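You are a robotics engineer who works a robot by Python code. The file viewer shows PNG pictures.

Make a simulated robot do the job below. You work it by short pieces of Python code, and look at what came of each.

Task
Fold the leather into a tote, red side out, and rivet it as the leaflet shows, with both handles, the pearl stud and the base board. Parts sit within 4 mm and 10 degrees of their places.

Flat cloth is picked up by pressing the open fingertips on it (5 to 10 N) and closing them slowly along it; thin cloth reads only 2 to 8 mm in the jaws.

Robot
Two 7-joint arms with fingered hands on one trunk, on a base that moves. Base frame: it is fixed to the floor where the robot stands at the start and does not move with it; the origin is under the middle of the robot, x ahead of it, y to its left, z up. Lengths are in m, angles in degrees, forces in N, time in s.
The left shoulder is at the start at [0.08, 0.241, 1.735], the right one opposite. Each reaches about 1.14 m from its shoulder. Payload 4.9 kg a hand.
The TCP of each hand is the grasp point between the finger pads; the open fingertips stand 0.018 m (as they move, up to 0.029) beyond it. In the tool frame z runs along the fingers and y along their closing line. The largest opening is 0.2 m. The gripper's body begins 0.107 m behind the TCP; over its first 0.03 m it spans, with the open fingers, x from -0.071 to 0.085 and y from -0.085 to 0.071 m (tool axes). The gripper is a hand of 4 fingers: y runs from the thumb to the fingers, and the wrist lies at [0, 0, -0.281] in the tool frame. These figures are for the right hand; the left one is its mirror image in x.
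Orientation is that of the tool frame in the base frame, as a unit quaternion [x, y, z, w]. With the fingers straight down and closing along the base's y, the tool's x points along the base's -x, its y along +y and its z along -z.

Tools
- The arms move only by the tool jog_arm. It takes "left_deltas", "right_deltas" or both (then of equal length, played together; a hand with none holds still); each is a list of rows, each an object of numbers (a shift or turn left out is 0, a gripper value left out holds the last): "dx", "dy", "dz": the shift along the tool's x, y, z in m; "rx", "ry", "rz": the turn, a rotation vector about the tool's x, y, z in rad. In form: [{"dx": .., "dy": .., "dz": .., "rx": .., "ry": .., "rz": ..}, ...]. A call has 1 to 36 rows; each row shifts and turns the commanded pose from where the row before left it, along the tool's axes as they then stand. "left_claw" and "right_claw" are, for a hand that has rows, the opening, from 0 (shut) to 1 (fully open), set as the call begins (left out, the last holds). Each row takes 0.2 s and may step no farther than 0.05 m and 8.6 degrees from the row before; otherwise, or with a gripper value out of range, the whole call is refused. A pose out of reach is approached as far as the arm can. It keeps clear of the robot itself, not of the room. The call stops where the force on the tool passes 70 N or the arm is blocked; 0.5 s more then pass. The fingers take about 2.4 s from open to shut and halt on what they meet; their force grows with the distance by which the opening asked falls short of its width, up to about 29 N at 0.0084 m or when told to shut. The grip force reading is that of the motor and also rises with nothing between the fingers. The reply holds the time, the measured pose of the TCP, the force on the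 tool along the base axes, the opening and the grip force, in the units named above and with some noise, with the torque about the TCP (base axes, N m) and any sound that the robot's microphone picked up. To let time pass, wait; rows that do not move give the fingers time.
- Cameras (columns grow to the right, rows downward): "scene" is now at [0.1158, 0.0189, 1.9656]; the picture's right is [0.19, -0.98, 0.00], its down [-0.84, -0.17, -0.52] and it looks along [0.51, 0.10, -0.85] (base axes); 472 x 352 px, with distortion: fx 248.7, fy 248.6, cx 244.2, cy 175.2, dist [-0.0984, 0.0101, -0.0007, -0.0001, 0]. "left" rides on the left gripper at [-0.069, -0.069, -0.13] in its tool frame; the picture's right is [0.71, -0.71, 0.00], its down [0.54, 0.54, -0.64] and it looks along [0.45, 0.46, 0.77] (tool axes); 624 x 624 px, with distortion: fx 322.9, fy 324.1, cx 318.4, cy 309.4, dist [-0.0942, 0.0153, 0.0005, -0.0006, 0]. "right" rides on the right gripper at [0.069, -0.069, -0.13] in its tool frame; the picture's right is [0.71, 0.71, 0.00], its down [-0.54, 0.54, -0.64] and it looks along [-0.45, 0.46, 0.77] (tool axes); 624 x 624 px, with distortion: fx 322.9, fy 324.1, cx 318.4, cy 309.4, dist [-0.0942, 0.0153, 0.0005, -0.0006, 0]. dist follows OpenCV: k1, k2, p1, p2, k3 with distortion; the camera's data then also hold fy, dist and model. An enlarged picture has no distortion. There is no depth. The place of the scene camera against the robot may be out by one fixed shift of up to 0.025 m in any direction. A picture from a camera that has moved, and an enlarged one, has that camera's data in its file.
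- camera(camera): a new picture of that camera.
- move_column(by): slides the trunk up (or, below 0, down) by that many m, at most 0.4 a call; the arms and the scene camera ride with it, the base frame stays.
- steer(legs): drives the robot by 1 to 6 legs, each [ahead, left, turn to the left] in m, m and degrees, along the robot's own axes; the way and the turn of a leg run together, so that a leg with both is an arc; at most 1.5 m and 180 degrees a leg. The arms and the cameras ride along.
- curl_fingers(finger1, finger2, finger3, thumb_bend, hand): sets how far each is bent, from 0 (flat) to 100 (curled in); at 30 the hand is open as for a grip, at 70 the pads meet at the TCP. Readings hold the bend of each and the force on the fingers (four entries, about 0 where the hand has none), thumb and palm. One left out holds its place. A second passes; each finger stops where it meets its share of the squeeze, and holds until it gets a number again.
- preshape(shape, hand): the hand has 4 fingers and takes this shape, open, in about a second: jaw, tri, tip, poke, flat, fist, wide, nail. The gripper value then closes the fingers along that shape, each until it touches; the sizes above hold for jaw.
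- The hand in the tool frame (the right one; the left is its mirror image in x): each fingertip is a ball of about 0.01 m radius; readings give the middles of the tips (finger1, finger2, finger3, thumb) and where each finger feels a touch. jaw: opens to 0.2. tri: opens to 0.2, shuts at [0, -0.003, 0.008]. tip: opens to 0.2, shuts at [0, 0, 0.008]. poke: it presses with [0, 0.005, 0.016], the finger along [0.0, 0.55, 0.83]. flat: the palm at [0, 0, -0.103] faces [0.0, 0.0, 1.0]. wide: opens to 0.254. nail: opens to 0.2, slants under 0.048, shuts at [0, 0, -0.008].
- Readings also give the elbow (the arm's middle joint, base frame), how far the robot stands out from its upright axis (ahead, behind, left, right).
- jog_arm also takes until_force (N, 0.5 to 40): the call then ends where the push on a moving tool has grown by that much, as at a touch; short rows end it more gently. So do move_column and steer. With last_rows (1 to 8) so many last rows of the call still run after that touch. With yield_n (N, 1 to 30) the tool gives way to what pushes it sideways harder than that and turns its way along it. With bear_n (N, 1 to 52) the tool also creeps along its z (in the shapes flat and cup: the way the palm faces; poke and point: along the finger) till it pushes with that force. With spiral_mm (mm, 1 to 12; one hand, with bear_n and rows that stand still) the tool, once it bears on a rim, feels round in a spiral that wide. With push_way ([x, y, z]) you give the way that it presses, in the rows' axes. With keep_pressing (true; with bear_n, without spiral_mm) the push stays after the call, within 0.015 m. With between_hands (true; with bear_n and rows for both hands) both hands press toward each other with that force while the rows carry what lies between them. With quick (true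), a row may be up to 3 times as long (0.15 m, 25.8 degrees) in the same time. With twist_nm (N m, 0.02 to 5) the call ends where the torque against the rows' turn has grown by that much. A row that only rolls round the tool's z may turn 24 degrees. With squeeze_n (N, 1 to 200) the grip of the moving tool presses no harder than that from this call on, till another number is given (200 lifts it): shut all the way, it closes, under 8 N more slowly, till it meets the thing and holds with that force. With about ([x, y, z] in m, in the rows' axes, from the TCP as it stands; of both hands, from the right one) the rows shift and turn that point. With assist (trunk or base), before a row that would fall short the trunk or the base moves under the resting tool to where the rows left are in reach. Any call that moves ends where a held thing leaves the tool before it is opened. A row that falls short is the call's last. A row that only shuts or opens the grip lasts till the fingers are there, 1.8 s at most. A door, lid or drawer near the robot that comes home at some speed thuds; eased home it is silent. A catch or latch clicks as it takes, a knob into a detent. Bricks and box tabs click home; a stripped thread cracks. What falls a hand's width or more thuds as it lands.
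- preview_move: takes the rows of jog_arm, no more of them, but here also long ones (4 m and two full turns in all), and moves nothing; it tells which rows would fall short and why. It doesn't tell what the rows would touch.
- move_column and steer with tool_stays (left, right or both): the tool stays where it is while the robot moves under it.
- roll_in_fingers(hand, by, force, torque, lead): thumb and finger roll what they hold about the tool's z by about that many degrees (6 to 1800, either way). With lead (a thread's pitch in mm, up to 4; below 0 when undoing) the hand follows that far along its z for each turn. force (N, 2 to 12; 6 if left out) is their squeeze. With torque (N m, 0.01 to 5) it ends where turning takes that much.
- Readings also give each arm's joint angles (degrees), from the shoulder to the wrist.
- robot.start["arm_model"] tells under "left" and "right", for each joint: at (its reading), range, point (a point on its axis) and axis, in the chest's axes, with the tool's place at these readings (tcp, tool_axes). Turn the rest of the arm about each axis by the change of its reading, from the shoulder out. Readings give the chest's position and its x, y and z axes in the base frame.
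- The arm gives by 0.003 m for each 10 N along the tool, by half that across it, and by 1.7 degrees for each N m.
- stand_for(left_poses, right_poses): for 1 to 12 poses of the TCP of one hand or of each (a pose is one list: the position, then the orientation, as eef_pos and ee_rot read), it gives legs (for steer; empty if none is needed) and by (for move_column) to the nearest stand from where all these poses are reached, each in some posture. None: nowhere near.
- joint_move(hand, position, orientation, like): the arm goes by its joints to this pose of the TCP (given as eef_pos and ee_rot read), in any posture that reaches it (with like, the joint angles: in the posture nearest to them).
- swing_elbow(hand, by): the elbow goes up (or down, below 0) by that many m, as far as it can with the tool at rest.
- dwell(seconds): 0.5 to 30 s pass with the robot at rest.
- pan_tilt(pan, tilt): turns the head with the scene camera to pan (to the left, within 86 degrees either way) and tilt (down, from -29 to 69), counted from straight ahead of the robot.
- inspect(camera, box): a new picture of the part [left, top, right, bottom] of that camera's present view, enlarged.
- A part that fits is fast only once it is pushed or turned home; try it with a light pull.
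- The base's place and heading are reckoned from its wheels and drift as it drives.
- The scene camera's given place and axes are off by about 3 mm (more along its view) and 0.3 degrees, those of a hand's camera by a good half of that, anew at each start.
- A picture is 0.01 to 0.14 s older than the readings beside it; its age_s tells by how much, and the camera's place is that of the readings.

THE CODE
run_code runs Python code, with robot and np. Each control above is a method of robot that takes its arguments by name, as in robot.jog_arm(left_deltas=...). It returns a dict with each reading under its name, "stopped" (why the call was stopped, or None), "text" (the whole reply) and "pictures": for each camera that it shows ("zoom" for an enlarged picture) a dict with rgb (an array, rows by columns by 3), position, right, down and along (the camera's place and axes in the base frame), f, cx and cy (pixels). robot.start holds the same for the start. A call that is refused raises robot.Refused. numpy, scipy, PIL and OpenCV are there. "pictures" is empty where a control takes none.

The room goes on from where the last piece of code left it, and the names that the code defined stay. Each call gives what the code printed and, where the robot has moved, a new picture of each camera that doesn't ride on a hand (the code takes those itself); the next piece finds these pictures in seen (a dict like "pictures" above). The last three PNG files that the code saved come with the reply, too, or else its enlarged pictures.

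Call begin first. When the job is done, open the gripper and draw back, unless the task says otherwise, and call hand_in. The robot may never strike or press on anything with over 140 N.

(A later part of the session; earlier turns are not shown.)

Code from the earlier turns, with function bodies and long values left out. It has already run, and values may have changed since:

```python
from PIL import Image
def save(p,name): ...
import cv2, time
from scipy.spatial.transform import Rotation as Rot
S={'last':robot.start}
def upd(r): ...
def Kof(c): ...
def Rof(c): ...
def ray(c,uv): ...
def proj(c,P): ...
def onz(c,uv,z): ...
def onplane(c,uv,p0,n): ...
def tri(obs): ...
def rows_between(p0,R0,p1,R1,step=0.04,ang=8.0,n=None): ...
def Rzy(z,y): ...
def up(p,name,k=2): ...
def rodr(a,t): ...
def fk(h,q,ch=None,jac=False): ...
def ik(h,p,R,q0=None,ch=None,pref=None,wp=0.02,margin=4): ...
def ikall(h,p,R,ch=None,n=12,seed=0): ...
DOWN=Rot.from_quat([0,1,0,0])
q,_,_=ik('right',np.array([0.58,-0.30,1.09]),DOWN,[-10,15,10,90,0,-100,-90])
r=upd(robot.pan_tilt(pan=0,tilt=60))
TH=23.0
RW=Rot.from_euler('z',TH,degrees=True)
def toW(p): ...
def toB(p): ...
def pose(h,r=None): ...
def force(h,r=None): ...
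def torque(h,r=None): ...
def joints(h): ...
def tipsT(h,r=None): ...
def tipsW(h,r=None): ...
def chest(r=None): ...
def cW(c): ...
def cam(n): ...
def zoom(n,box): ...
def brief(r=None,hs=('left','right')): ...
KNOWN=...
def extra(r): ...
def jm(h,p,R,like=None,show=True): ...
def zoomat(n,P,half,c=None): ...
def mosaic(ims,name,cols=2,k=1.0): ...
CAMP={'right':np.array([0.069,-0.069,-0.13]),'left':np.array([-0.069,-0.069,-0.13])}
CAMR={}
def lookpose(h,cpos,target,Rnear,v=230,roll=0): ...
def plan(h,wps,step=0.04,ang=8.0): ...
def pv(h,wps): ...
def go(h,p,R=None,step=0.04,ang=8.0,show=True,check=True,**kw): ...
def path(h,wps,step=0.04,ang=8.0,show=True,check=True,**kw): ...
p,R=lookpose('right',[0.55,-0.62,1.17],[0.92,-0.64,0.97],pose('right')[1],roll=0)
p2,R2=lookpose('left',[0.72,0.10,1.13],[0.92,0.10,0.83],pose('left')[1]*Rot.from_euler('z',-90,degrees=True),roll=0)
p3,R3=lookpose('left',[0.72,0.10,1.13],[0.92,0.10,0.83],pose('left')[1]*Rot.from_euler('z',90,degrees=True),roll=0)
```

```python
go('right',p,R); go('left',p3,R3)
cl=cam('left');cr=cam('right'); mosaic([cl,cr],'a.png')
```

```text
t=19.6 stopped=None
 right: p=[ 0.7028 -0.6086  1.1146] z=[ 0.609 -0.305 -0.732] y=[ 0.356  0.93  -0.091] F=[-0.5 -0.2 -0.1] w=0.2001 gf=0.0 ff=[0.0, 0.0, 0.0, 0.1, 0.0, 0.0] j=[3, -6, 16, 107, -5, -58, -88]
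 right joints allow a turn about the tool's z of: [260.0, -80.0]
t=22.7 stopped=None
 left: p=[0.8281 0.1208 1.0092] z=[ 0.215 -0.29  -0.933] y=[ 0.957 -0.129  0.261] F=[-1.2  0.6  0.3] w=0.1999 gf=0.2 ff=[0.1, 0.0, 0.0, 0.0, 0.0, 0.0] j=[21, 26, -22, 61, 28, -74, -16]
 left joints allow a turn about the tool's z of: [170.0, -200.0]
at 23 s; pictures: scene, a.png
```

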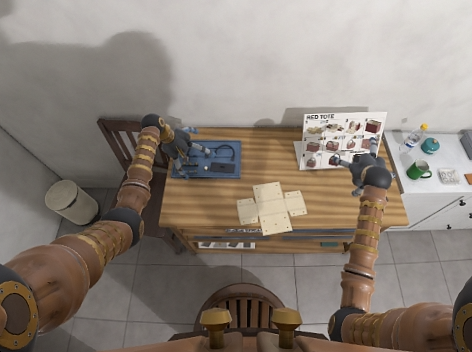

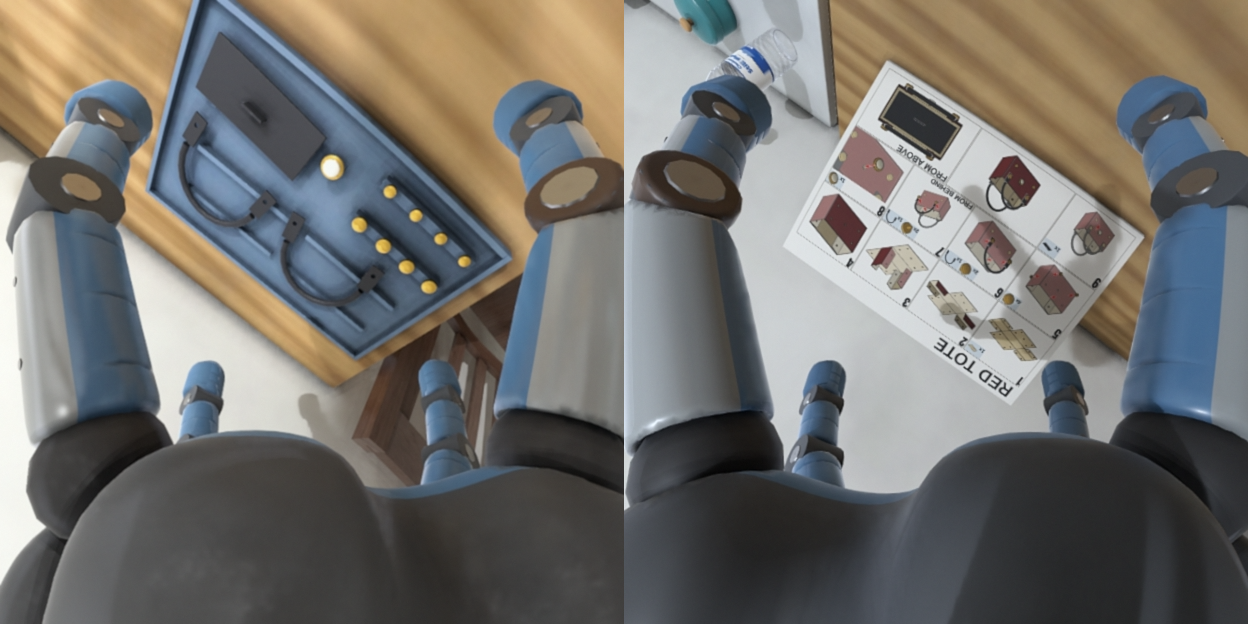

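```python
def view(n,target,fov,size=900,upv=(0,0,1),aspect=1.0,c=None,maxz=6):
    """virtual upright pinhole view centred on target; fov = half width in m at the target"""
    c=c or cam(n); C=c['position']; a=np.array(target,float)-C; D=np.linalg.norm(a); a/=D
    upv=np.array(upv,float); rt=np.cross(a,upv); rt/=np.linalg.norm(rt); dn=np.cross(a,rt)
    W=size;H=int(size/aspect); f=W/2/(fov/D)
    V=dict(position=C,right=rt,down=dn,along=a,f=f,cx=(W-1)/2,cy=(H-1)/2)
    xs,ys=np.meshgrid((np.arange(W)-V['cx'])/f,(np.arange(H)-V['cy'])/f)
    dirs=xs[...,None]*rt+ys[...,None]*dn+a
    def mapto(cc):
        Q=dirs@Rof(cc); x=Q[...,0]/Q[...,2]; y=Q[...,1]/Q[...,2]; K,Dd=Kof(cc)
        r2=x*x+y*y; k=1+Dd[0]*r2+Dd[1]*r2*r2
        xd=x*k+2*Dd[2]*x*y+Dd[3]*(r2+2*x*x); yd=y*k+Dd[2]*(r2+2*y*y)+2*Dd[3]*x*y
        return (K[0,0]*xd+K[0,2]).astype(np.float32),(K[1,1]*yd+K[1,2]).astype(np.float32)
    mx,my=mapto(c); out=cv2.remap(c['rgb'],mx,my,cv2.INTER_CUBIC)
    h0,w0=c['rgb'].shape[:2]
    x0,x1,y0,y1=max(mx.min(),0),min(mx.max(),w0),max(my.min(),0),min(my.max(),h0)
    zf=min(maxz,max(1.2,f/c['f']*0.9)); tw,th=w0/zf,h0/zf
    nx=max(1,int(np.ceil((x1-x0)/(tw*0.9)-0.1)));ny=max(1,int(np.ceil((y1-y0)/(th*0.9)-0.1)))
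    best=np.full((H,W),-1.)
    for i in range(nx):
        for j in range(ny):
            cx=np.clip(x0+(i+.5)*(x1-x0)/nx,tw/2,w0-tw/2); cy=np.clip(y0+(j+.5)*(y1-y0)/ny,th/2,h0-th/2)
            if not ((abs(mx-cx)<tw/2)&(abs(my-cy)<th/2)).any(): continue
            z=zoom(n,[cx-tw/2,cy-th/2,cx+tw/2,cy+th/2])
            for k in ('position','right','down','along'): z[k]=c[k]
            ax,ay=mapto(z); hh,ww=z['rgb'].shape[:2]
            m=np.minimum(np.minimum(ax,ww-1-ax),np.minimum(ay,hh-1-ay)); sel=(m>1)&(m>best)
            out[sel]=cv2.remap(z['rgb'],ax,ay,cv2.INTER_CUBIC)[sel]; best[sel]=m[sel]
    V['rgb']=out; V['name']=n; V['pose']=pose(n) if n!='scene' else None
    return V
t0=time.time()
tg=cr['position']+ray(cr,(335,230))*0.42
v=view('right',tg,0.24,1500,aspect=1.35); save(v,'a.png')
vt=view('left',onz(cl,(320,175),0.835),0.21,1400,aspect=1.6); save(vt,'b.png'); print(time.time()-t0)
```

```text
27.183417797088623
at 23 s; pictures: a.png, b.png
```

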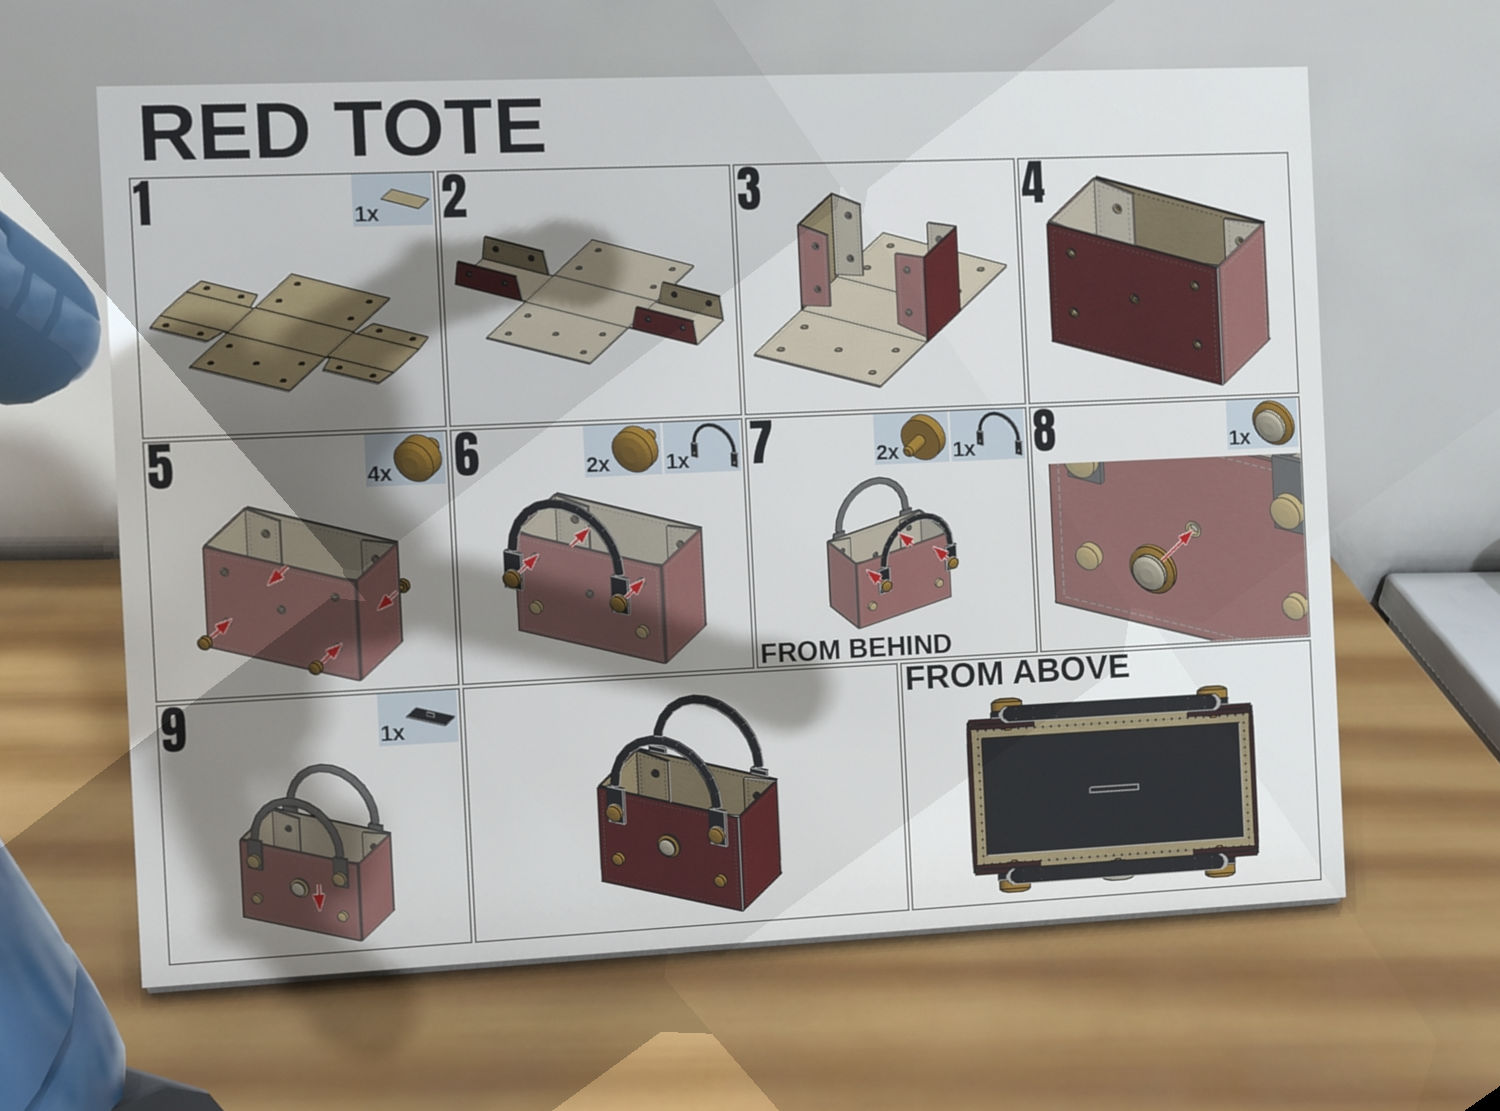

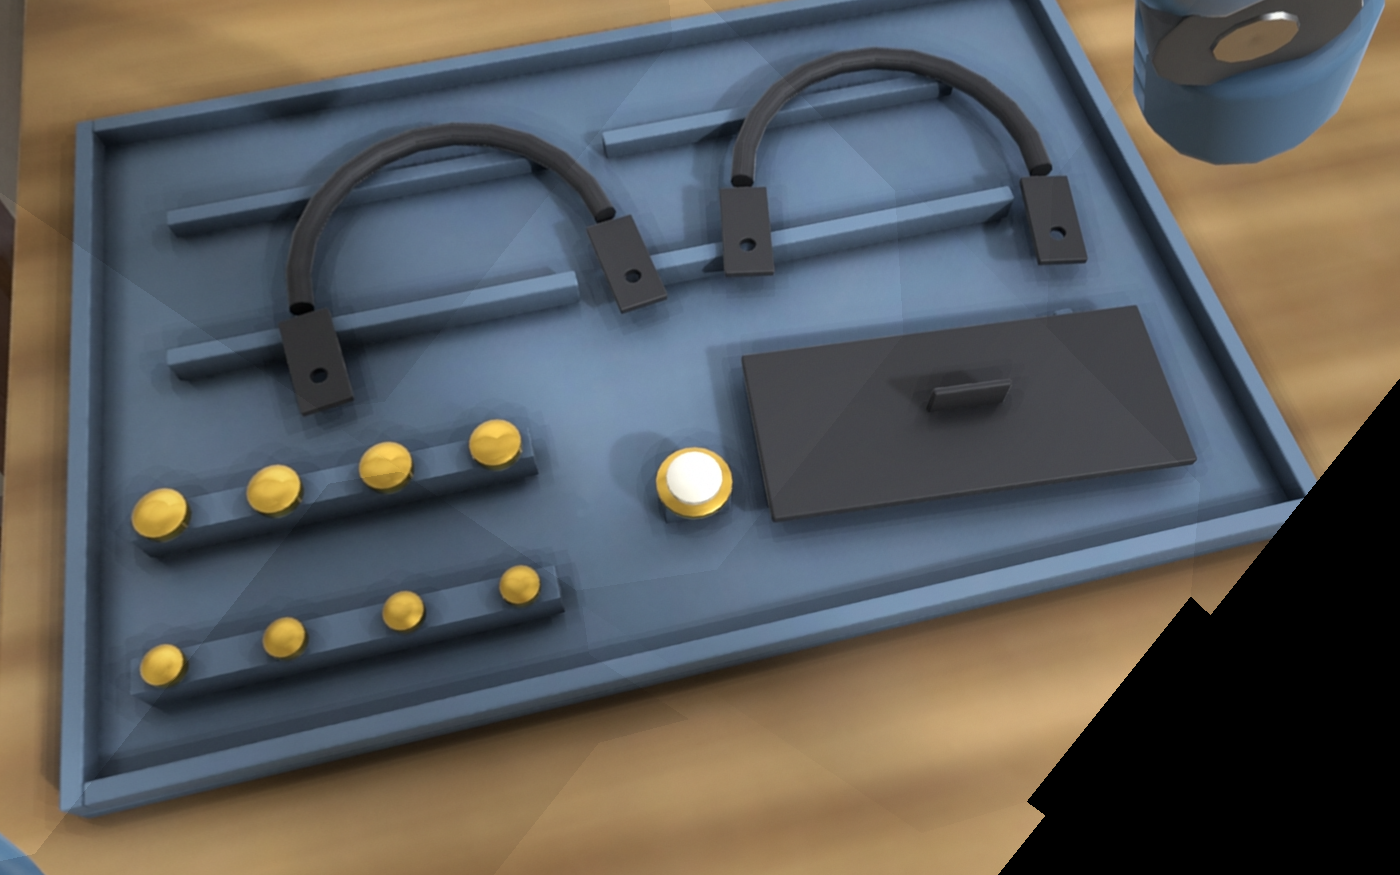

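```python
def lookpose2(h,cpos,target,v=180,roll=0,upv=(0,0,1)):
    """camera under the hand's axis (image upside down) for roll=0"""
    a=np.arctan((v-309.4)/324); Cm=CAMR[h]
    dT=Cm@np.array([0,np.sin(a),np.cos(a)]); uT=Cm@np.array([0,np.cos(a),-np.sin(a)])
    d=np.array(target,float)-np.array(cpos,float); d/=np.linalg.norm(d)
    u=np.array(upv,float)-d*(d@np.array(upv,float)); u/=np.linalg.norm(u); u=Rot.from_rotvec(d*np.radians(roll)).apply(u)
    R=Rot.from_matrix(np.c_[d,u,np.cross(d,u)]@np.c_[dT,uT,np.cross(dT,uT)].T)
    return np.array(cpos)-R.apply(CAMP[h]),R
def tipsat(h,p,R): return np.array(p)+R.apply(tipsT(h))
p,R=lookpose2('left',[0.60,0.10,0.925],[0.87,0.13,0.845],v=150); print(p,tipsat('left',p,R)); print(pv('left',[(p,R)]))
go('left',[0.72,0.10,1.05],R); go('left',p,R)
c=cam('left'); vs=view('left',[0.87,0.13,0.845],0.11,1400,aspect=2.2,c=c); save(vs,'a.png')
```

```text
[0.7605 0.1178 0.9437] [[0.7364 0.0362 0.8726]
 [0.816  0.0458 1.0071]
 [0.7979 0.2004 1.0073]
 [0.7195 0.1918 0.872 ]]
every row is in reach
left fingertips at the last pose, as now bent (base frame): [[0.664, 0.321, 0.871], [0.733, 0.359, 1.006], [0.656, 0.495, 1.006], [0.588, 0.456, 0.872]]
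t=25.1 stopped=None
 left: p=[0.7196 0.0982 1.048 ] z=[ 0.857  0.099 -0.505] y=[ 0.436 -0.663  0.609] F=[-0.2 -0.6 -0.2] w=0.1999 gf=0.0 ff=[0.0, 0.1, 0.0, 0.0, 0.0, 0.0] j=[28, -15, -25, 95, -12, -22, -39]
 left joints allow a turn about the tool's z of: [220.0, -320.0]
t=26.2 stopped=None
 left: p=[0.7593 0.1193 0.9448] z=[ 0.86   0.1   -0.501] y=[ 0.433 -0.664  0.61 ] F=[0.3 0.4 0.4] w=0.1999 gf=0.0 ff=[0.0, 0.0, 0.1, 0.0, 0.0, 0.1] j=[42, -5, -40, 71, -31, -8, -15]
 left joints allow a turn about the tool's z of: [170.0, -320.0]
at 26 s; pictures: scene, a.png
```

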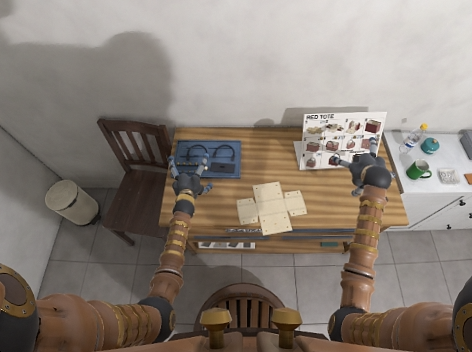

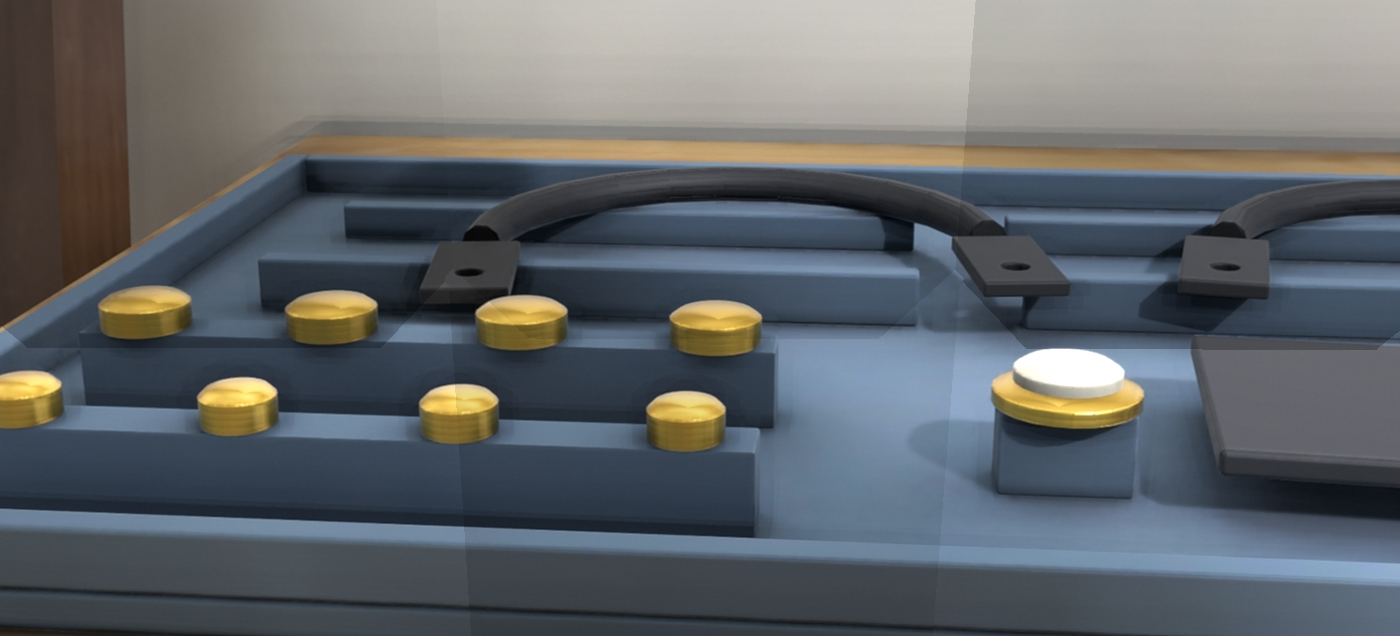

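```python
T={}
pp={'s0':((161,662),(22,381)),'s1':((283,635),(238,387)),'s2':((403,608),(459,394)),'s3':((519,582),(686,401)),
'b0':((159,510),(145,296)),'b1':((273,486),(331,301)),'b2':((385,463),(521,305)),'b3':((495,440),(715,310)),
'pearl':((694,475),(1068,363)),'h1L':((319,375),(469,271)),'h1R':((632,275),(1015,266)),'h2L':((747,245),(1224,266)),
'boardFL':((773,519),(1222,455)),'boardBL':((742,356),(1194,337)),'trayBL_in':((93,130),(306,158))}
for k,(a,b) in pp.items():
    P,e=tri([(vt,a),(vs,b)]); T[k]=P; print(k,P,e)
def sz(V,P,px): return px/V['f']*((P-V['position'])@V['along'])
print('small dia',sz(vs,T['s3'],80),'big',sz(vs,T['b3'],93),'flange',sz(vs,T['pearl'],152),'pearl',sz(vs,T['pearl'],112))
print('elev',np.degrees(np.arcsin(-ray(vs,(686,420))[2])), 'mm/px',sz(vs,T['s3'],1000))
for k,uv in dict(h2R=(1057,233)).items(): print(k,onz(vt,uv,T['h2L'][2]))
for k,uv in dict(bFR=(1195,460),bBR=(1137,306)).items(): print(k,onz(vt,uv,T['boardFL'][2]))
r=upd(robot.preshape(shape='nail',hand='right')); print(tipsT('right'),r['right_bend'],r['right_gripper_width'])
```

```text
s0 [0.8305 0.2217 0.8443] [array([-1.9,  0.9]), array([3.6, 0.4])]
s1 [0.8307 0.19   0.8446] [array([-2.2,  1. ]), array([4.2, 0.4])]
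s2 [0.831  0.1584 0.8446] [array([-2.9,  1.1]), array([5.8, 0.4])]
s3 [0.8314 0.1269 0.8446] [array([-2.9,  0.8]), array([5.8, 0.3])]
b0 [0.8753 0.2222 0.8441] [array([-2.2,  0.9]), array([3.8, 0.5])]
b1 [0.8756 0.1906 0.8441] [array([-2.4,  0.9]), array([4.2, 0.4])]
b2 [0.8756 0.1589 0.8445] [array([-2.6,  0.8]), array([4.7, 0.4])]
b3 [0.8759 0.1272 0.8445] [array([-3.1,  0.8]), array([5.6, 0.3])]
pearl [0.8518 0.0736 0.8454] [array([-3.3,  0.5]), array([6.7, 0. ])]
h1L [0.9125 0.1764 0.8397] [array([-2.2,  0.7]), array([3.6, 0.3])]
h1R [0.9276 0.0766 0.8396] [array([-2.4,  0.4]), array([4.3, 0. ])]
h2L [0.9307 0.0381 0.8399] [array([-2.7,  0.3]), array([ 5. , -0.1])]
boardFL [0.8367 0.0539 0.8378] [array([-3.1,  0.3]), array([ 6.9, -0. ])]
boardBL [0.8915 0.0493 0.8379] [array([-2.7,  0.3]), array([ 5.3, -0.1])]
trayBL_in [1.034  0.2475 0.8346] [array([-0.6,  0.2]), array([0.8, 0.1])]
small dia 0.010919637727895785 big 0.014898106071192086 flange 0.021916230143375987 pearl 0.01614880115827704
elev 19.893142827393376 mm/px 0.13649547159869732
h2R [ 0.9127 -0.0625  0.8399]
bFR [ 0.827  -0.0727  0.8378]
bBR [ 0.8814 -0.0778  0.8378]
[[ 0.145  -0.0002 -0.0123]
 [-0.001   0.1095  0.0082]
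 [-0.1449  0.0003 -0.013 ]
 [ 0.0005 -0.11    0.008 ]] [0.0, 30.0, 0.0, 30.0] 0.2001
at 27 s; pictures: scene
```

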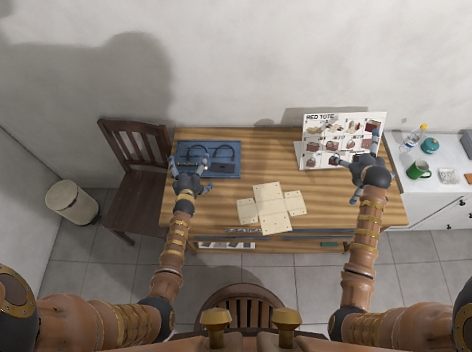

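```python
go('left',[0.70,0.10,1.06],None,show=False)
Rr=Rzy([0,0,-1],[1,0,0])
print(pv('right',[([0.62,-0.30,1.05],Rr)]))
go('right',[0.62,-0.30,1.05],Rr)
p,R=lookpose2('left',[0.58,0.12,1.00],[0.62,-0.30,1.08],v=230); print(p,tipsat('left',p,R)); 
print(pv('left',[(p,R)])); print([np.round(q) for q in ikall('left',p,R)])
```

```text
every row is in reach
right fingertips at the last pose, as now bent (base frame): [[0.63, 0.099, 1.062], [0.787, 0.01, 1.042], [0.743, -0.165, 1.062], [0.585, -0.076, 1.042]]
t=31.8 stopped=None
 right: p=[ 0.6197 -0.2974  1.0503] z=[-0.003  0.001 -1.   ] y=[ 1.     0.003 -0.003] F=[-0.3 -0.5  0. ] w=0.1997 gf=0.1 ff=[0.0, 0.1, 0.1, 0.1, 0.0, 0.0] j=[-8, 3, -1, 99, 0, -102, 10]
 right joints allow a turn about the tool's z of: [160.0, -180.0]
[ 0.5943 -0.0307  1.0591] [[ 0.515  -0.0244  0.9819]
 [ 0.5198 -0.0676  1.1324]
 [ 0.6746 -0.0519  1.1324]
 [ 0.6708 -0.0101  0.9815]]
every row is in reach
left fingertips at the last pose, as now bent (base frame): [[0.484, 0.18, 0.982], [0.504, 0.143, 1.132], [0.641, 0.217, 1.132], [0.621, 0.254, 0.982]]
[array([   9.,    4.,    8.,   70.,   71.,  -97., -155.]), array([ -20.,   58.,  140.,   70.,  -47., -111.,  145.]), array([ -97.,  -16.,   91.,   70.,   94.,  -81., -152.]), array([  18.,    4.,   -1.,   70., -108.,   97.,   26.])]
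at 32 s; pictures: scene
```

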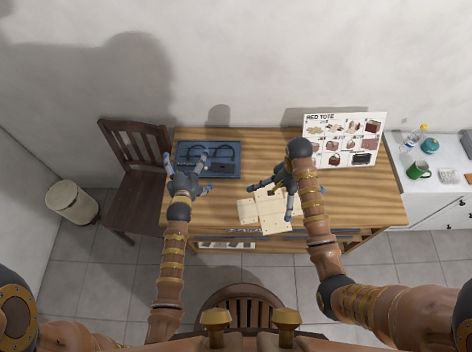

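```python
go('left',p,R)
def claw(h,v,n=1,**kw):
    return upd(robot.jog_arm(**{h+'_deltas':[{}]*n,h+'_claw':float(v)},**kw))
ims=[]
for v in (0.5,0.24,0.15,0.08,0.0):
    r=claw('right',v,3); print(v,r['right_gripper_width'],r['right_bend'],tipsT('right')[[1,3]].ravel())
    if v in (0.5,0.15,0.0): ims.append(view('left',pose('right')[0]+[0,0,0.05],0.10,600))
claw('right',0.3,3)
r=upd(robot.preshape(shape='tip',hand='right'))
for v in (0.5,0.24,0.15,0.08,0.0):
    r=claw('right',v,3); print(v,r['right_gripper_width'],r['right_bend'],tipsT('right')[[1,3]].ravel())
ims.append(view('left',pose('right')[0]+[0,0,0.05],0.10,600))
mosaic(ims,'a.png')
```

```text
t=35.4 stopped=None
 left: p=[ 0.5958 -0.0287  1.0585] z=[ 0.095 -0.958 -0.272] y=[-0.682 -0.261  0.683] F=[0.  0.3 1.1] w=0.1999 gf=0.2 ff=[0.0, 0.0, 0.0, 0.0, 0.0, 0.0] j=[-26, 4, 47, 71, 67, -100, -155]
 left joints allow a turn about the tool's z of: [10.0, -330.0]
0.5 0.0993 [0.0, 50.0, 0.0, 50.0] [-0.0001  0.0592  0.0081 -0.0004 -0.0597  0.0081]
0.24 0.0485 [0.0, 65.0, 0.0, 54.0] [ 0.0001  0.034  -0.0079 -0.0005 -0.034  -0.0071]
0.15 0.0296 [0.0, 70.0, 0.0, 59.0] [-0.0008  0.0236 -0.0087  0.0002 -0.0255 -0.0075]
0.08 0.0152 [0.0, 73.0, 0.0, 62.0] [ 0.0003  0.0166 -0.0076 -0.0002 -0.0175 -0.0087]
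0.0 0.0001 [16.0, 76.0, 15.0, 88.0] [ 0.0002  0.0069 -0.0085  0.     -0.0061 -0.0095]
0.5 0.0984 [0.0, 50.0, 0.0, 50.0] [ 0.0002  0.0597  0.0087  0.     -0.0596  0.0083]
0.24 0.048 [0.0, 61.0, 0.0, 61.0] [ 0.      0.0335  0.0074  0.001  -0.0326  0.0091]
0.15 0.0286 [0.0, 64.0, 0.0, 64.0] [-0.0001  0.0237  0.0082 -0.0003 -0.0251  0.0096]
0.08 0.0158 [0.0, 67.0, 0.0, 67.0] [-0.0002  0.0164  0.0081 -0.0004 -0.0186  0.0075]
0.0 0.0002 [15.0, 71.0, 15.0, 70.0] [ 0.0004  0.0074  0.0073 -0.0001 -0.0048  0.007 ]
at 56 s; pictures: scene, a.png
```

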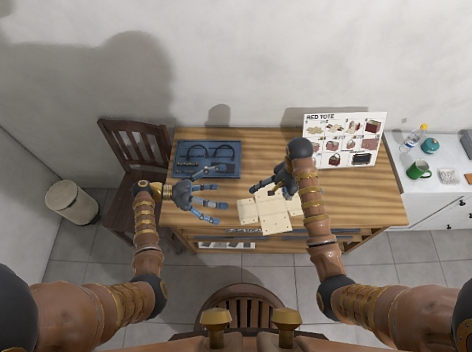

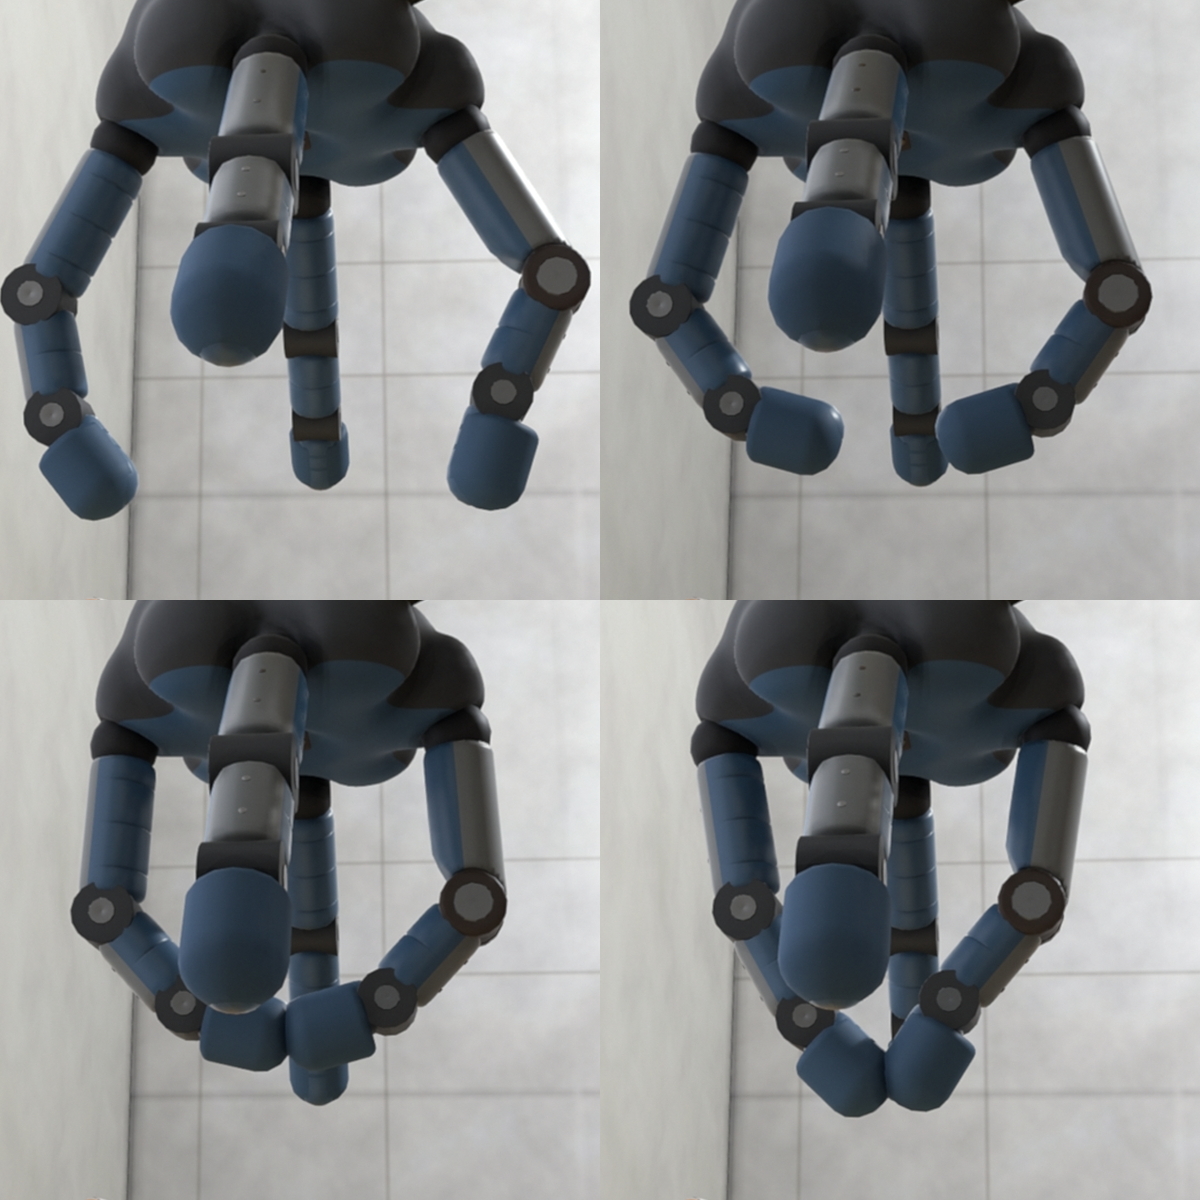

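```python
claw('right',0.2,3)
r=upd(robot.preshape(shape='nail',hand='right')); claw('right',0.1,3)
ims=[view('left',pose('right')[0]+[0,0,0.008],0.045,600)]
r=upd(robot.preshape(shape='jaw',hand='right'))
for b in (0,10,20,30,45,60,70,80,90,100):
    r=upd(robot.curl_fingers(hand='right',finger2=b,thumb_bend=30,finger1=0,finger3=0)); upd(robot.dwell(seconds=0.8)); print(b,S['last']['right_bend'],tipsT('right')[1],tipsT('right')[0])
    if b in (0,80,100): ims.append(view('left',pose('right')[0]+[0.03,0,0.05],0.14,600))
r=upd(robot.curl_fingers(hand='right',finger2=30))
for b in (0,15,30,50,70,80,90,100):
    r=upd(robot.curl_fingers(hand='right',thumb_bend=b)); upd(robot.dwell(seconds=0.8)); print('th',b,S['last']['right_bend'],tipsT('right')[3])
mosaic(ims,'a.png')
```

```text
0 [2.0, 2.0, 6.0, 1.0] [ 0.0002  0.1394 -0.0095] [ 0.1398 -0.0003 -0.0103]
10 [2.0, 11.0, 6.0, 1.0] [ 0.0004  0.138  -0.0088] [ 0.1398 -0.0003 -0.0103]
20 [2.0, 20.0, 6.0, 30.0] [-0.0007  0.1261  0.0002] [ 0.1398 -0.0003 -0.0103]
30 [2.0, 30.0, 6.0, 30.0] [0.0005 0.1099 0.0084] [ 0.1398 -0.0003 -0.0103]
45 [2.0, 44.0, 6.0, 31.0] [0.0003 0.0754 0.0096] [ 0.1398 -0.0003 -0.0103]
60 [2.0, 60.0, 6.0, 30.0] [-0.0006  0.0351  0.0074] [ 0.1398 -0.0003 -0.0103]
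70 [2.0, 69.0, 6.0, 30.0] [-0.0001  0.0117  0.0087] [ 0.1398 -0.0003 -0.0103]
80 [2.0, 80.0, 6.0, 30.0] [ 0.0005 -0.0099 -0.0098] [ 0.1398 -0.0003 -0.0103]
90 [2.0, 90.0, 6.0, 30.0] [ 0.0005 -0.0215 -0.0335] [ 0.1398 -0.0003 -0.0103]
100 [2.0, 100.0, 6.0, 30.0] [ 0.0002 -0.0252 -0.0571] [ 0.1398 -0.0003 -0.0103]
th 0 [2.0, 33.0, 6.0, 11.0] [ 0.     -0.1513 -0.0174]
th 15 [2.0, 30.0, 6.0, 15.0] [ 0.001  -0.1319 -0.0055]
th 30 [2.0, 30.0, 6.0, 30.0] [-0.0002 -0.1099  0.0077]
th 50 [2.0, 30.0, 6.0, 41.0] [ 0.0006 -0.0619  0.009 ]
th 70 [2.0, 30.0, 6.0, 70.0] [ 0.     -0.0104  0.0079]
th 80 [2.0, 30.0, 6.0, 80.0] [ 0.0005  0.0101 -0.0067]
th 90 [2.0, 30.0, 6.0, 91.0] [-0.0002  0.0254 -0.0278]
th 100 [2.0, 30.0, 6.0, 100.0] [-0.0002  0.0326 -0.0526]
at 99 s; pictures: scene, a.png
```

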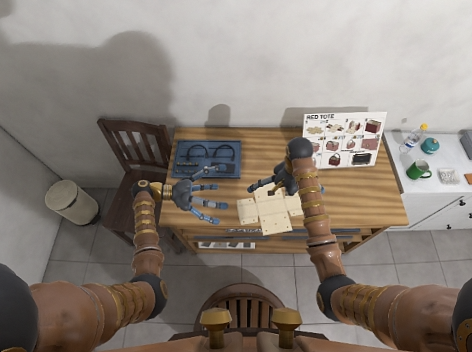

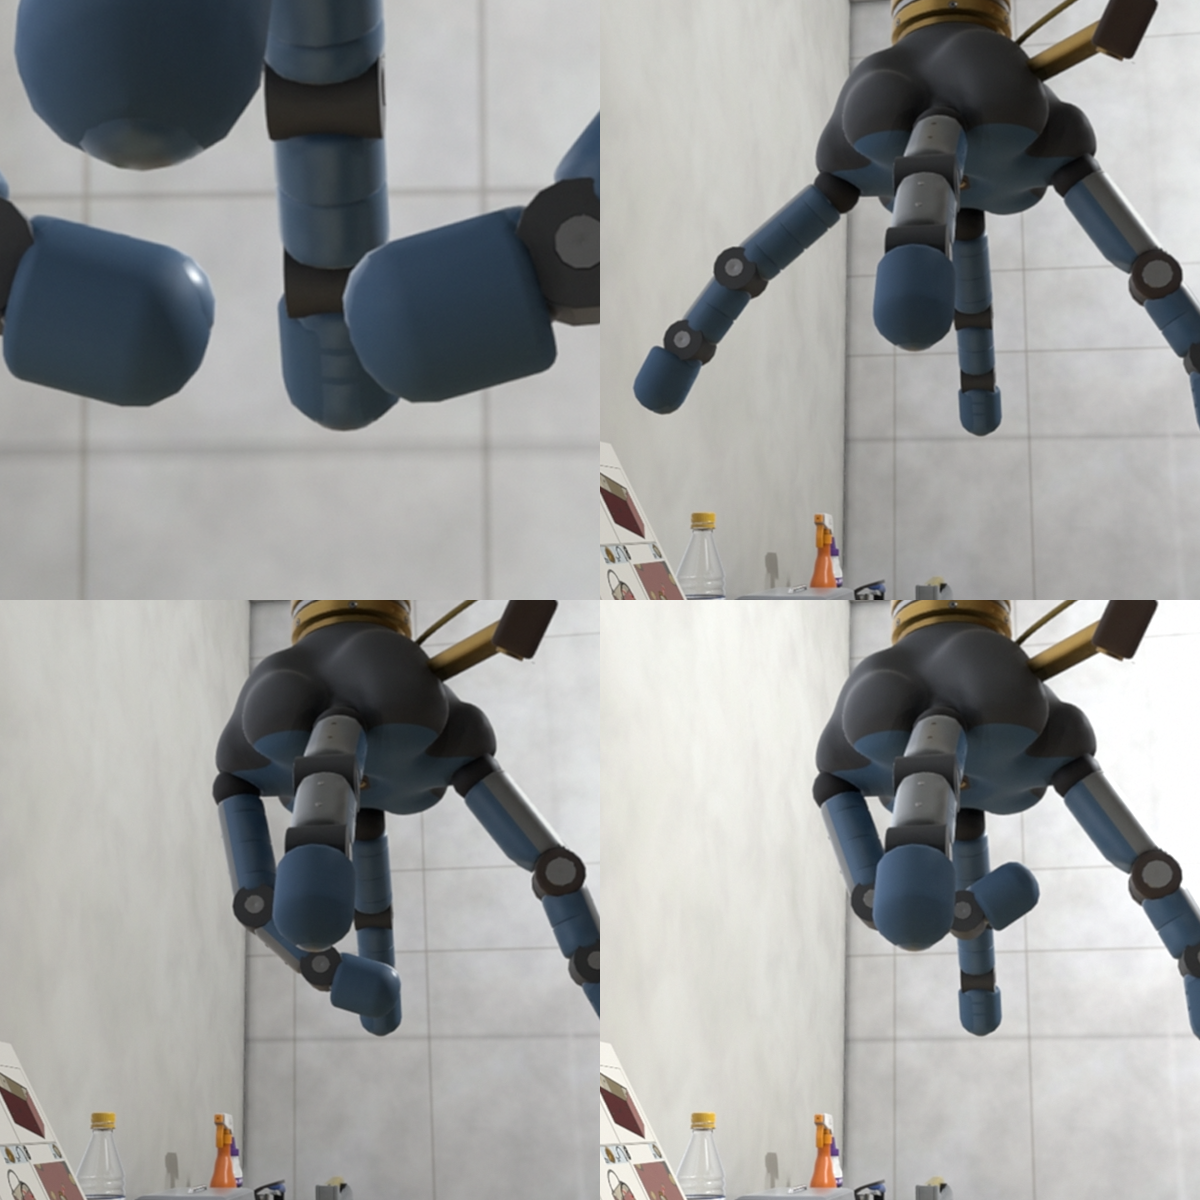

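```python
upd(robot.preshape(shape='jaw',hand='right'))
p,R=lookpose2('left',[0.60,0.10,0.915],[0.645,-0.27,0.82],v=130); print(p,tipsat('left',p,R)); 
go('left',p,R)
vlo=view('left',[0.645,-0.24,0.82],0.17,1400,aspect=2.6); save(vlo,'a.png')
pr,Rr=lookpose('right',[0.60,-0.38,1.17],[0.645,-0.27,0.82],DOWN,v=220); print(pr,tipsat('right',pr,Rr))
go('right',pr,Rr)
vtop=view('right',[0.645,-0.27,0.82],0.19,1000,upv=(1,0,0)); save(vtop,'b.png')
```

```text
[ 0.6192 -0.0581  0.9474] [[ 0.5381 -0.041   0.8737]
 [ 0.5471 -0.1089  1.0146]
 [ 0.7015 -0.0892  1.0147]
 [ 0.6935 -0.0225  0.8732]]
t=101.2 stopped=None
 left: p=[ 0.6189 -0.0594  0.9484] z=[ 0.102 -0.902 -0.42 ] y=[-0.667 -0.375  0.643] F=[-0.7 -0.  -0.5] w=0.1999 gf=0.1 ff=[0.1, 0.1, 0.1, 0.0, 0.0, 0.0] j=[-24, 12, 48, 53, 52, -89, -167]
 left joints allow a turn about the tool's z of: [0.0, -360.0]
[ 0.6425 -0.3093  1.03  ] [[ 0.5333 -0.3147  1.0407]
 [ 0.6352 -0.2002  1.0206]
 [ 0.7492 -0.3038  1.0029]
 [ 0.6465 -0.4192  1.0221]]
t=104.0 stopped=None
 right: p=[ 0.6423 -0.309   1.03  ] z=[-0.168 -0.013 -0.986] y=[-0.05   0.999 -0.004] F=[ 0.3 -0.4  0.8] w=0.1999 gf=0.0 ff=[0.0, 0.0, 0.0, 0.0, 0.0, 0.0] j=[-1, 11, -7, 85, 2, -106, -84]
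 right joints allow a turn about the tool's z of: [260.0, -90.0]
at 104 s; pictures: scene, a.png, b.png
```

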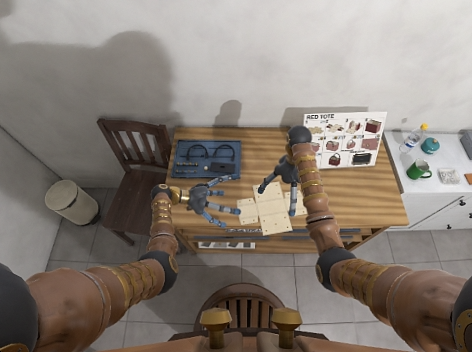

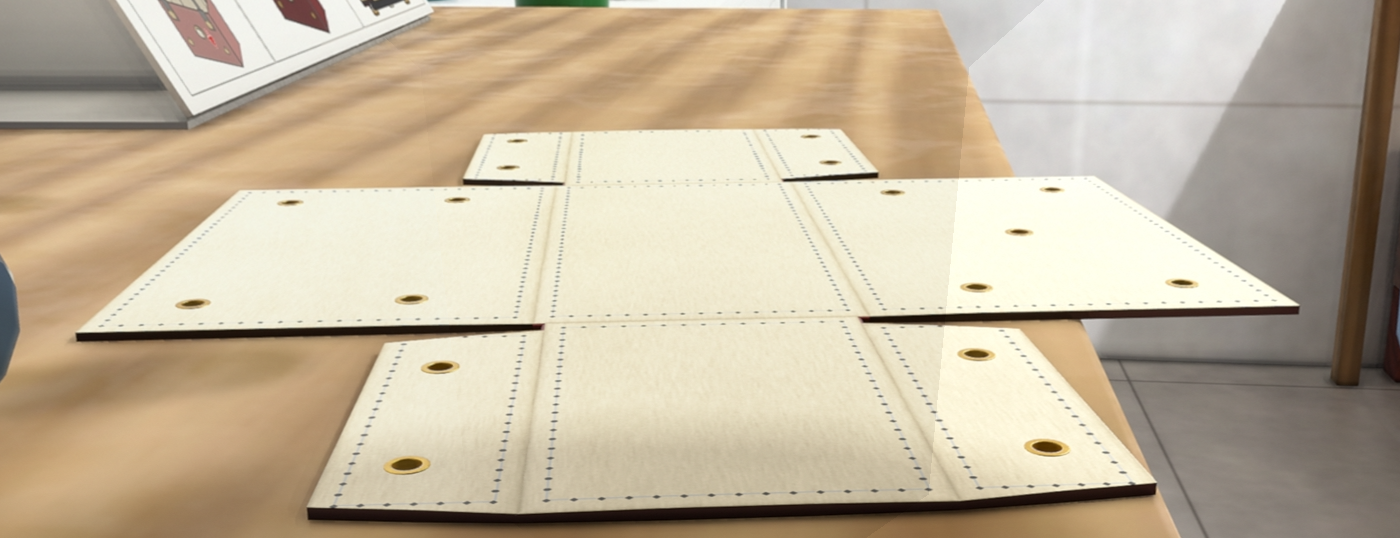

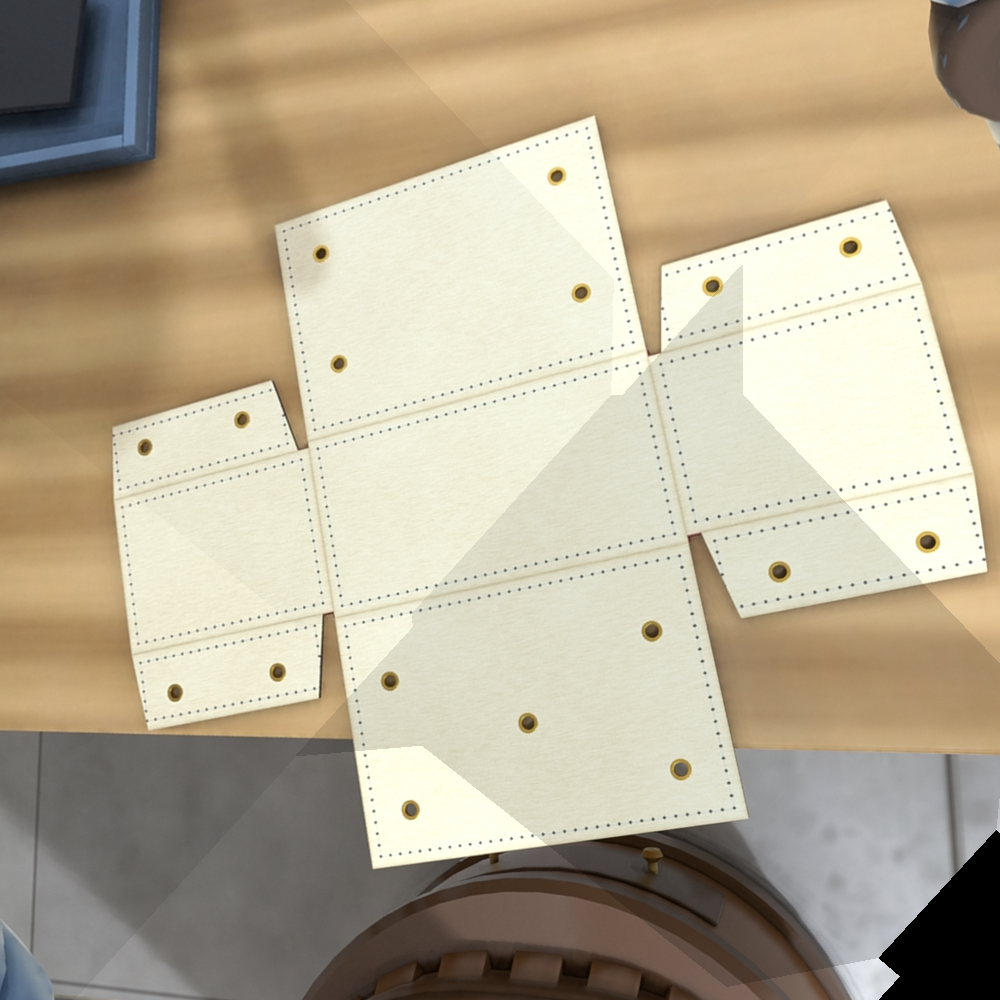

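```python
pairs={
'F_topR':((680,769),(1051,189)),'F_topL':((410,810),(1181,283)),'F_mid':((528,723),(1018,232)),'F_lowR':((652,631),(892,192)),'F_lowL':((390,681),(976,287)),
'B_lowR':((581,293),(457,200)),'B_lowL':((339,364),(411,299)),'B_topR':((557,176),(290,203)),'B_topL':((321,254),(192,303)),
'RF_top':((928,542),(811,136)),'RF_low':((779,572),(830,162)),'RB_top':((850,247),(516,141)),'RB_low':((713,286),(508,167)),
'LF_top':((175,692),(1046,447)),'LF_low':((278,672),(976,354)),'LB_top':((145,447),(407,465)),'LB_low':((241,420),(440,367)),
'cFR':((748,818),(1094,177)),'cFL':((373,868),(1299,305)),'cBR':((595,116),(240,191)),'cBL':((275,226),(76,334)),
'LFo':((148,729),(1156,483)),'LFi':((319,698),(1020,329)),'LBo':((112,426),(308,508)),'LBi':((272,381),(384,343))}
P1={}
for k,(a,b) in pairs.items():
    P,e=tri([(vtop,a),(vlo,b)]); P1[k]=P; print(k,P,e)
zz=np.mean([p[2] for p in P1.values()]); print(zz)
ext={'bFR':(687,536),'bFL':(333,612),'bBR':(648,355),'bBL':(307,446),'RcF':(973,473),'RcB':(920,283),'LcF':(133,655),'LcB':(114,500),'RFo':(987,572),'RFi':(741,617),'RBo':(887,200),'RBi':(661,266),'RFn':(700,534),'RBn':(661,352)}
Q={k:onz(vtop,a,zz) for k,(a,b) in pairs.items()}; Q.update({k:onz(vtop,a,zz) for k,a in ext.items()})
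ctr=np.mean([Q[k] for k in ('B_lowR','B_lowL','F_lowR','F_lowL')],0)
d=Q['B_topR']+Q['B_topL']-Q['F_topR']-Q['F_topL']; yaw=np.arctan2(d[1],d[0]); print(ctr,np.degrees(yaw))
for k,p in Q.items(): print(k,np.round(Rot.from_euler('z',-yaw).apply(p-ctr)[:2]*1000,1))
print('edge',onz(vtop,(0,731),zz-0.0025),onz(vtop,(999,755),zz-0.0025)); print('thick',sz(vlo,P1['LBo'],12))
```

```text
F_topR [ 0.5502 -0.3363  0.8217] [array([ 0.4, -5.3]), array([ 6.1, -0.7])]
F_topL [ 0.5308 -0.236   0.8221] [array([ 1.1, -5.2]), array([ 8.6, -1.4])]
F_mid [ 0.5641 -0.2816  0.8216] [array([ 0.4, -5.1]), array([ 7.1, -0.5])]
F_lowR [ 0.5974 -0.3272  0.8212] [array([-0.1, -4.5]), array([5.4, 0.1])]
F_lowL [ 0.578  -0.2267  0.8218] [array([ 0.4, -4.4]), array([ 7.5, -0.3])]
B_lowR [ 0.7234 -0.3023  0.8204] [array([-0.6, -2.1]), array([2.6, 0.9])]
B_lowL [ 0.7038 -0.2015  0.8211] [array([-0.8, -2.2]), array([4.1, 1.4])]
B_topR [ 0.7708 -0.2933  0.8202] [array([-0.4, -1. ]), array([1.3, 0.6])]
B_topL [ 0.751  -0.1923  0.8211] [array([-0.7, -1.4]), array([2.7, 1.2])]
RF_top [ 0.6268 -0.419   0.8206] [array([-0.4, -4. ]), array([3.7, 0.3])]
RF_low [ 0.6177 -0.3712  0.8209] [array([-0.3, -4.4]), array([4.7, 0.3])]
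RB_top [ 0.7306 -0.3987  0.8199] [array([-0.6, -2.5]), array([2.4, 0.8])]
RB_low [ 0.7211 -0.3514  0.8203] [array([-0.5, -2.2]), array([2.4, 0.8])]
LF_top [ 0.5716 -0.1309  0.8223] [array([ 0.7, -4. ]), array([10.2, -0.5])]
LF_low [ 0.5805 -0.1782  0.822 ] [array([ 0.4, -4.1]), array([ 8.4, -0.2])]
LB_top [ 0.6742 -0.1101  0.8219] [array([-0.7, -2.1]), array([5.7, 1.7])]
LB_low [ 0.6832 -0.1569  0.8216] [array([-0.7, -2.2]), array([4.9, 1.5])]
cFR [ 0.535  -0.3587  0.8211] [array([ 0.4, -5.2]), array([ 5.6, -0.8])]
cFL [ 0.5086 -0.2213  0.8222] [array([ 1.4, -4.8]), array([ 8.4, -1.9])]
cBR [ 0.793  -0.3085  0.8199] [array([-0.3, -0.7]), array([0.9, 0.4])]
cBL [ 0.7658 -0.17    0.8207] [array([-0.4, -0.8]), array([1.6, 0.8])]
LFo [ 0.5561 -0.1187  0.8223] [array([ 1. , -3.8]), array([10.3, -1. ])]
LFi [ 0.5706 -0.1966  0.8217] [array([ 0.5, -4. ]), array([ 7.5, -0.4])]
LBo [ 0.684  -0.0927  0.8219] [array([-0.5, -1.2]), array([3.6, 1.2])]
LBi [ 0.6991 -0.1707  0.8211] [array([-0.9, -2.5]), array([5.2, 1.8])]
0.8212606238301632
[ 0.6493 -0.2645  0.8213] 10.838274818673955
F_topR [-112.5  -51.3]
F_topL [-112.9   51.5]
F_mid [-88.6  -0.1]
F_lowR [-64.3 -51.5]
F_lowL [-64.5  51.3]
B_lowR [ 64.5 -51.2]
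B_lowL [64.3 51.4]
B_topR [113.  -51.3]
B_topL [112.7  51.6]
RF_top [ -52.5 -147.2]
RF_low [-52.6 -98.6]
RB_top [  53.1 -146.9]
RB_low [ 53.  -98.8]
LF_top [-52.7 147.1]
LF_low [-52.9  98.6]
LB_top [ 52.7 147.2]
LB_low [52.7 99.3]
cFR [-131.6  -70.5]
cFL [-131.8   70.3]
cBR [131.8 -70.4]
cBL [131.4  70.5]
LFo [-65.5 162.2]
LFi [-65.9  82.3]
LBo [ 66.1 162.6]
LBi [65.4 82.5]
bFR [-33.9 -70.6]
bFL [-34.   70.7]
bBR [ 34.3 -70.8]
bBL [34.4 71.1]
RcF [ -33.3 -165.9]
RcB [  34.  -165.5]
LcF [-34.1 165.4]
LcB [ 33.4 165.9]
RFo [ -65.7 -162.1]
RFi [-65.3 -82.8]
RBo [  65.9 -162.3]
RBi [ 65.9 -82.3]
RFn [-34.1 -75.2]
RBn [ 34.1 -75.6]
edge [ 0.5506 -0.0386  0.8188] [ 0.557  -0.4369  0.8188]
thick 0.0017879586572941912
at 104 s; pictures: none, as the robot has not moved
```

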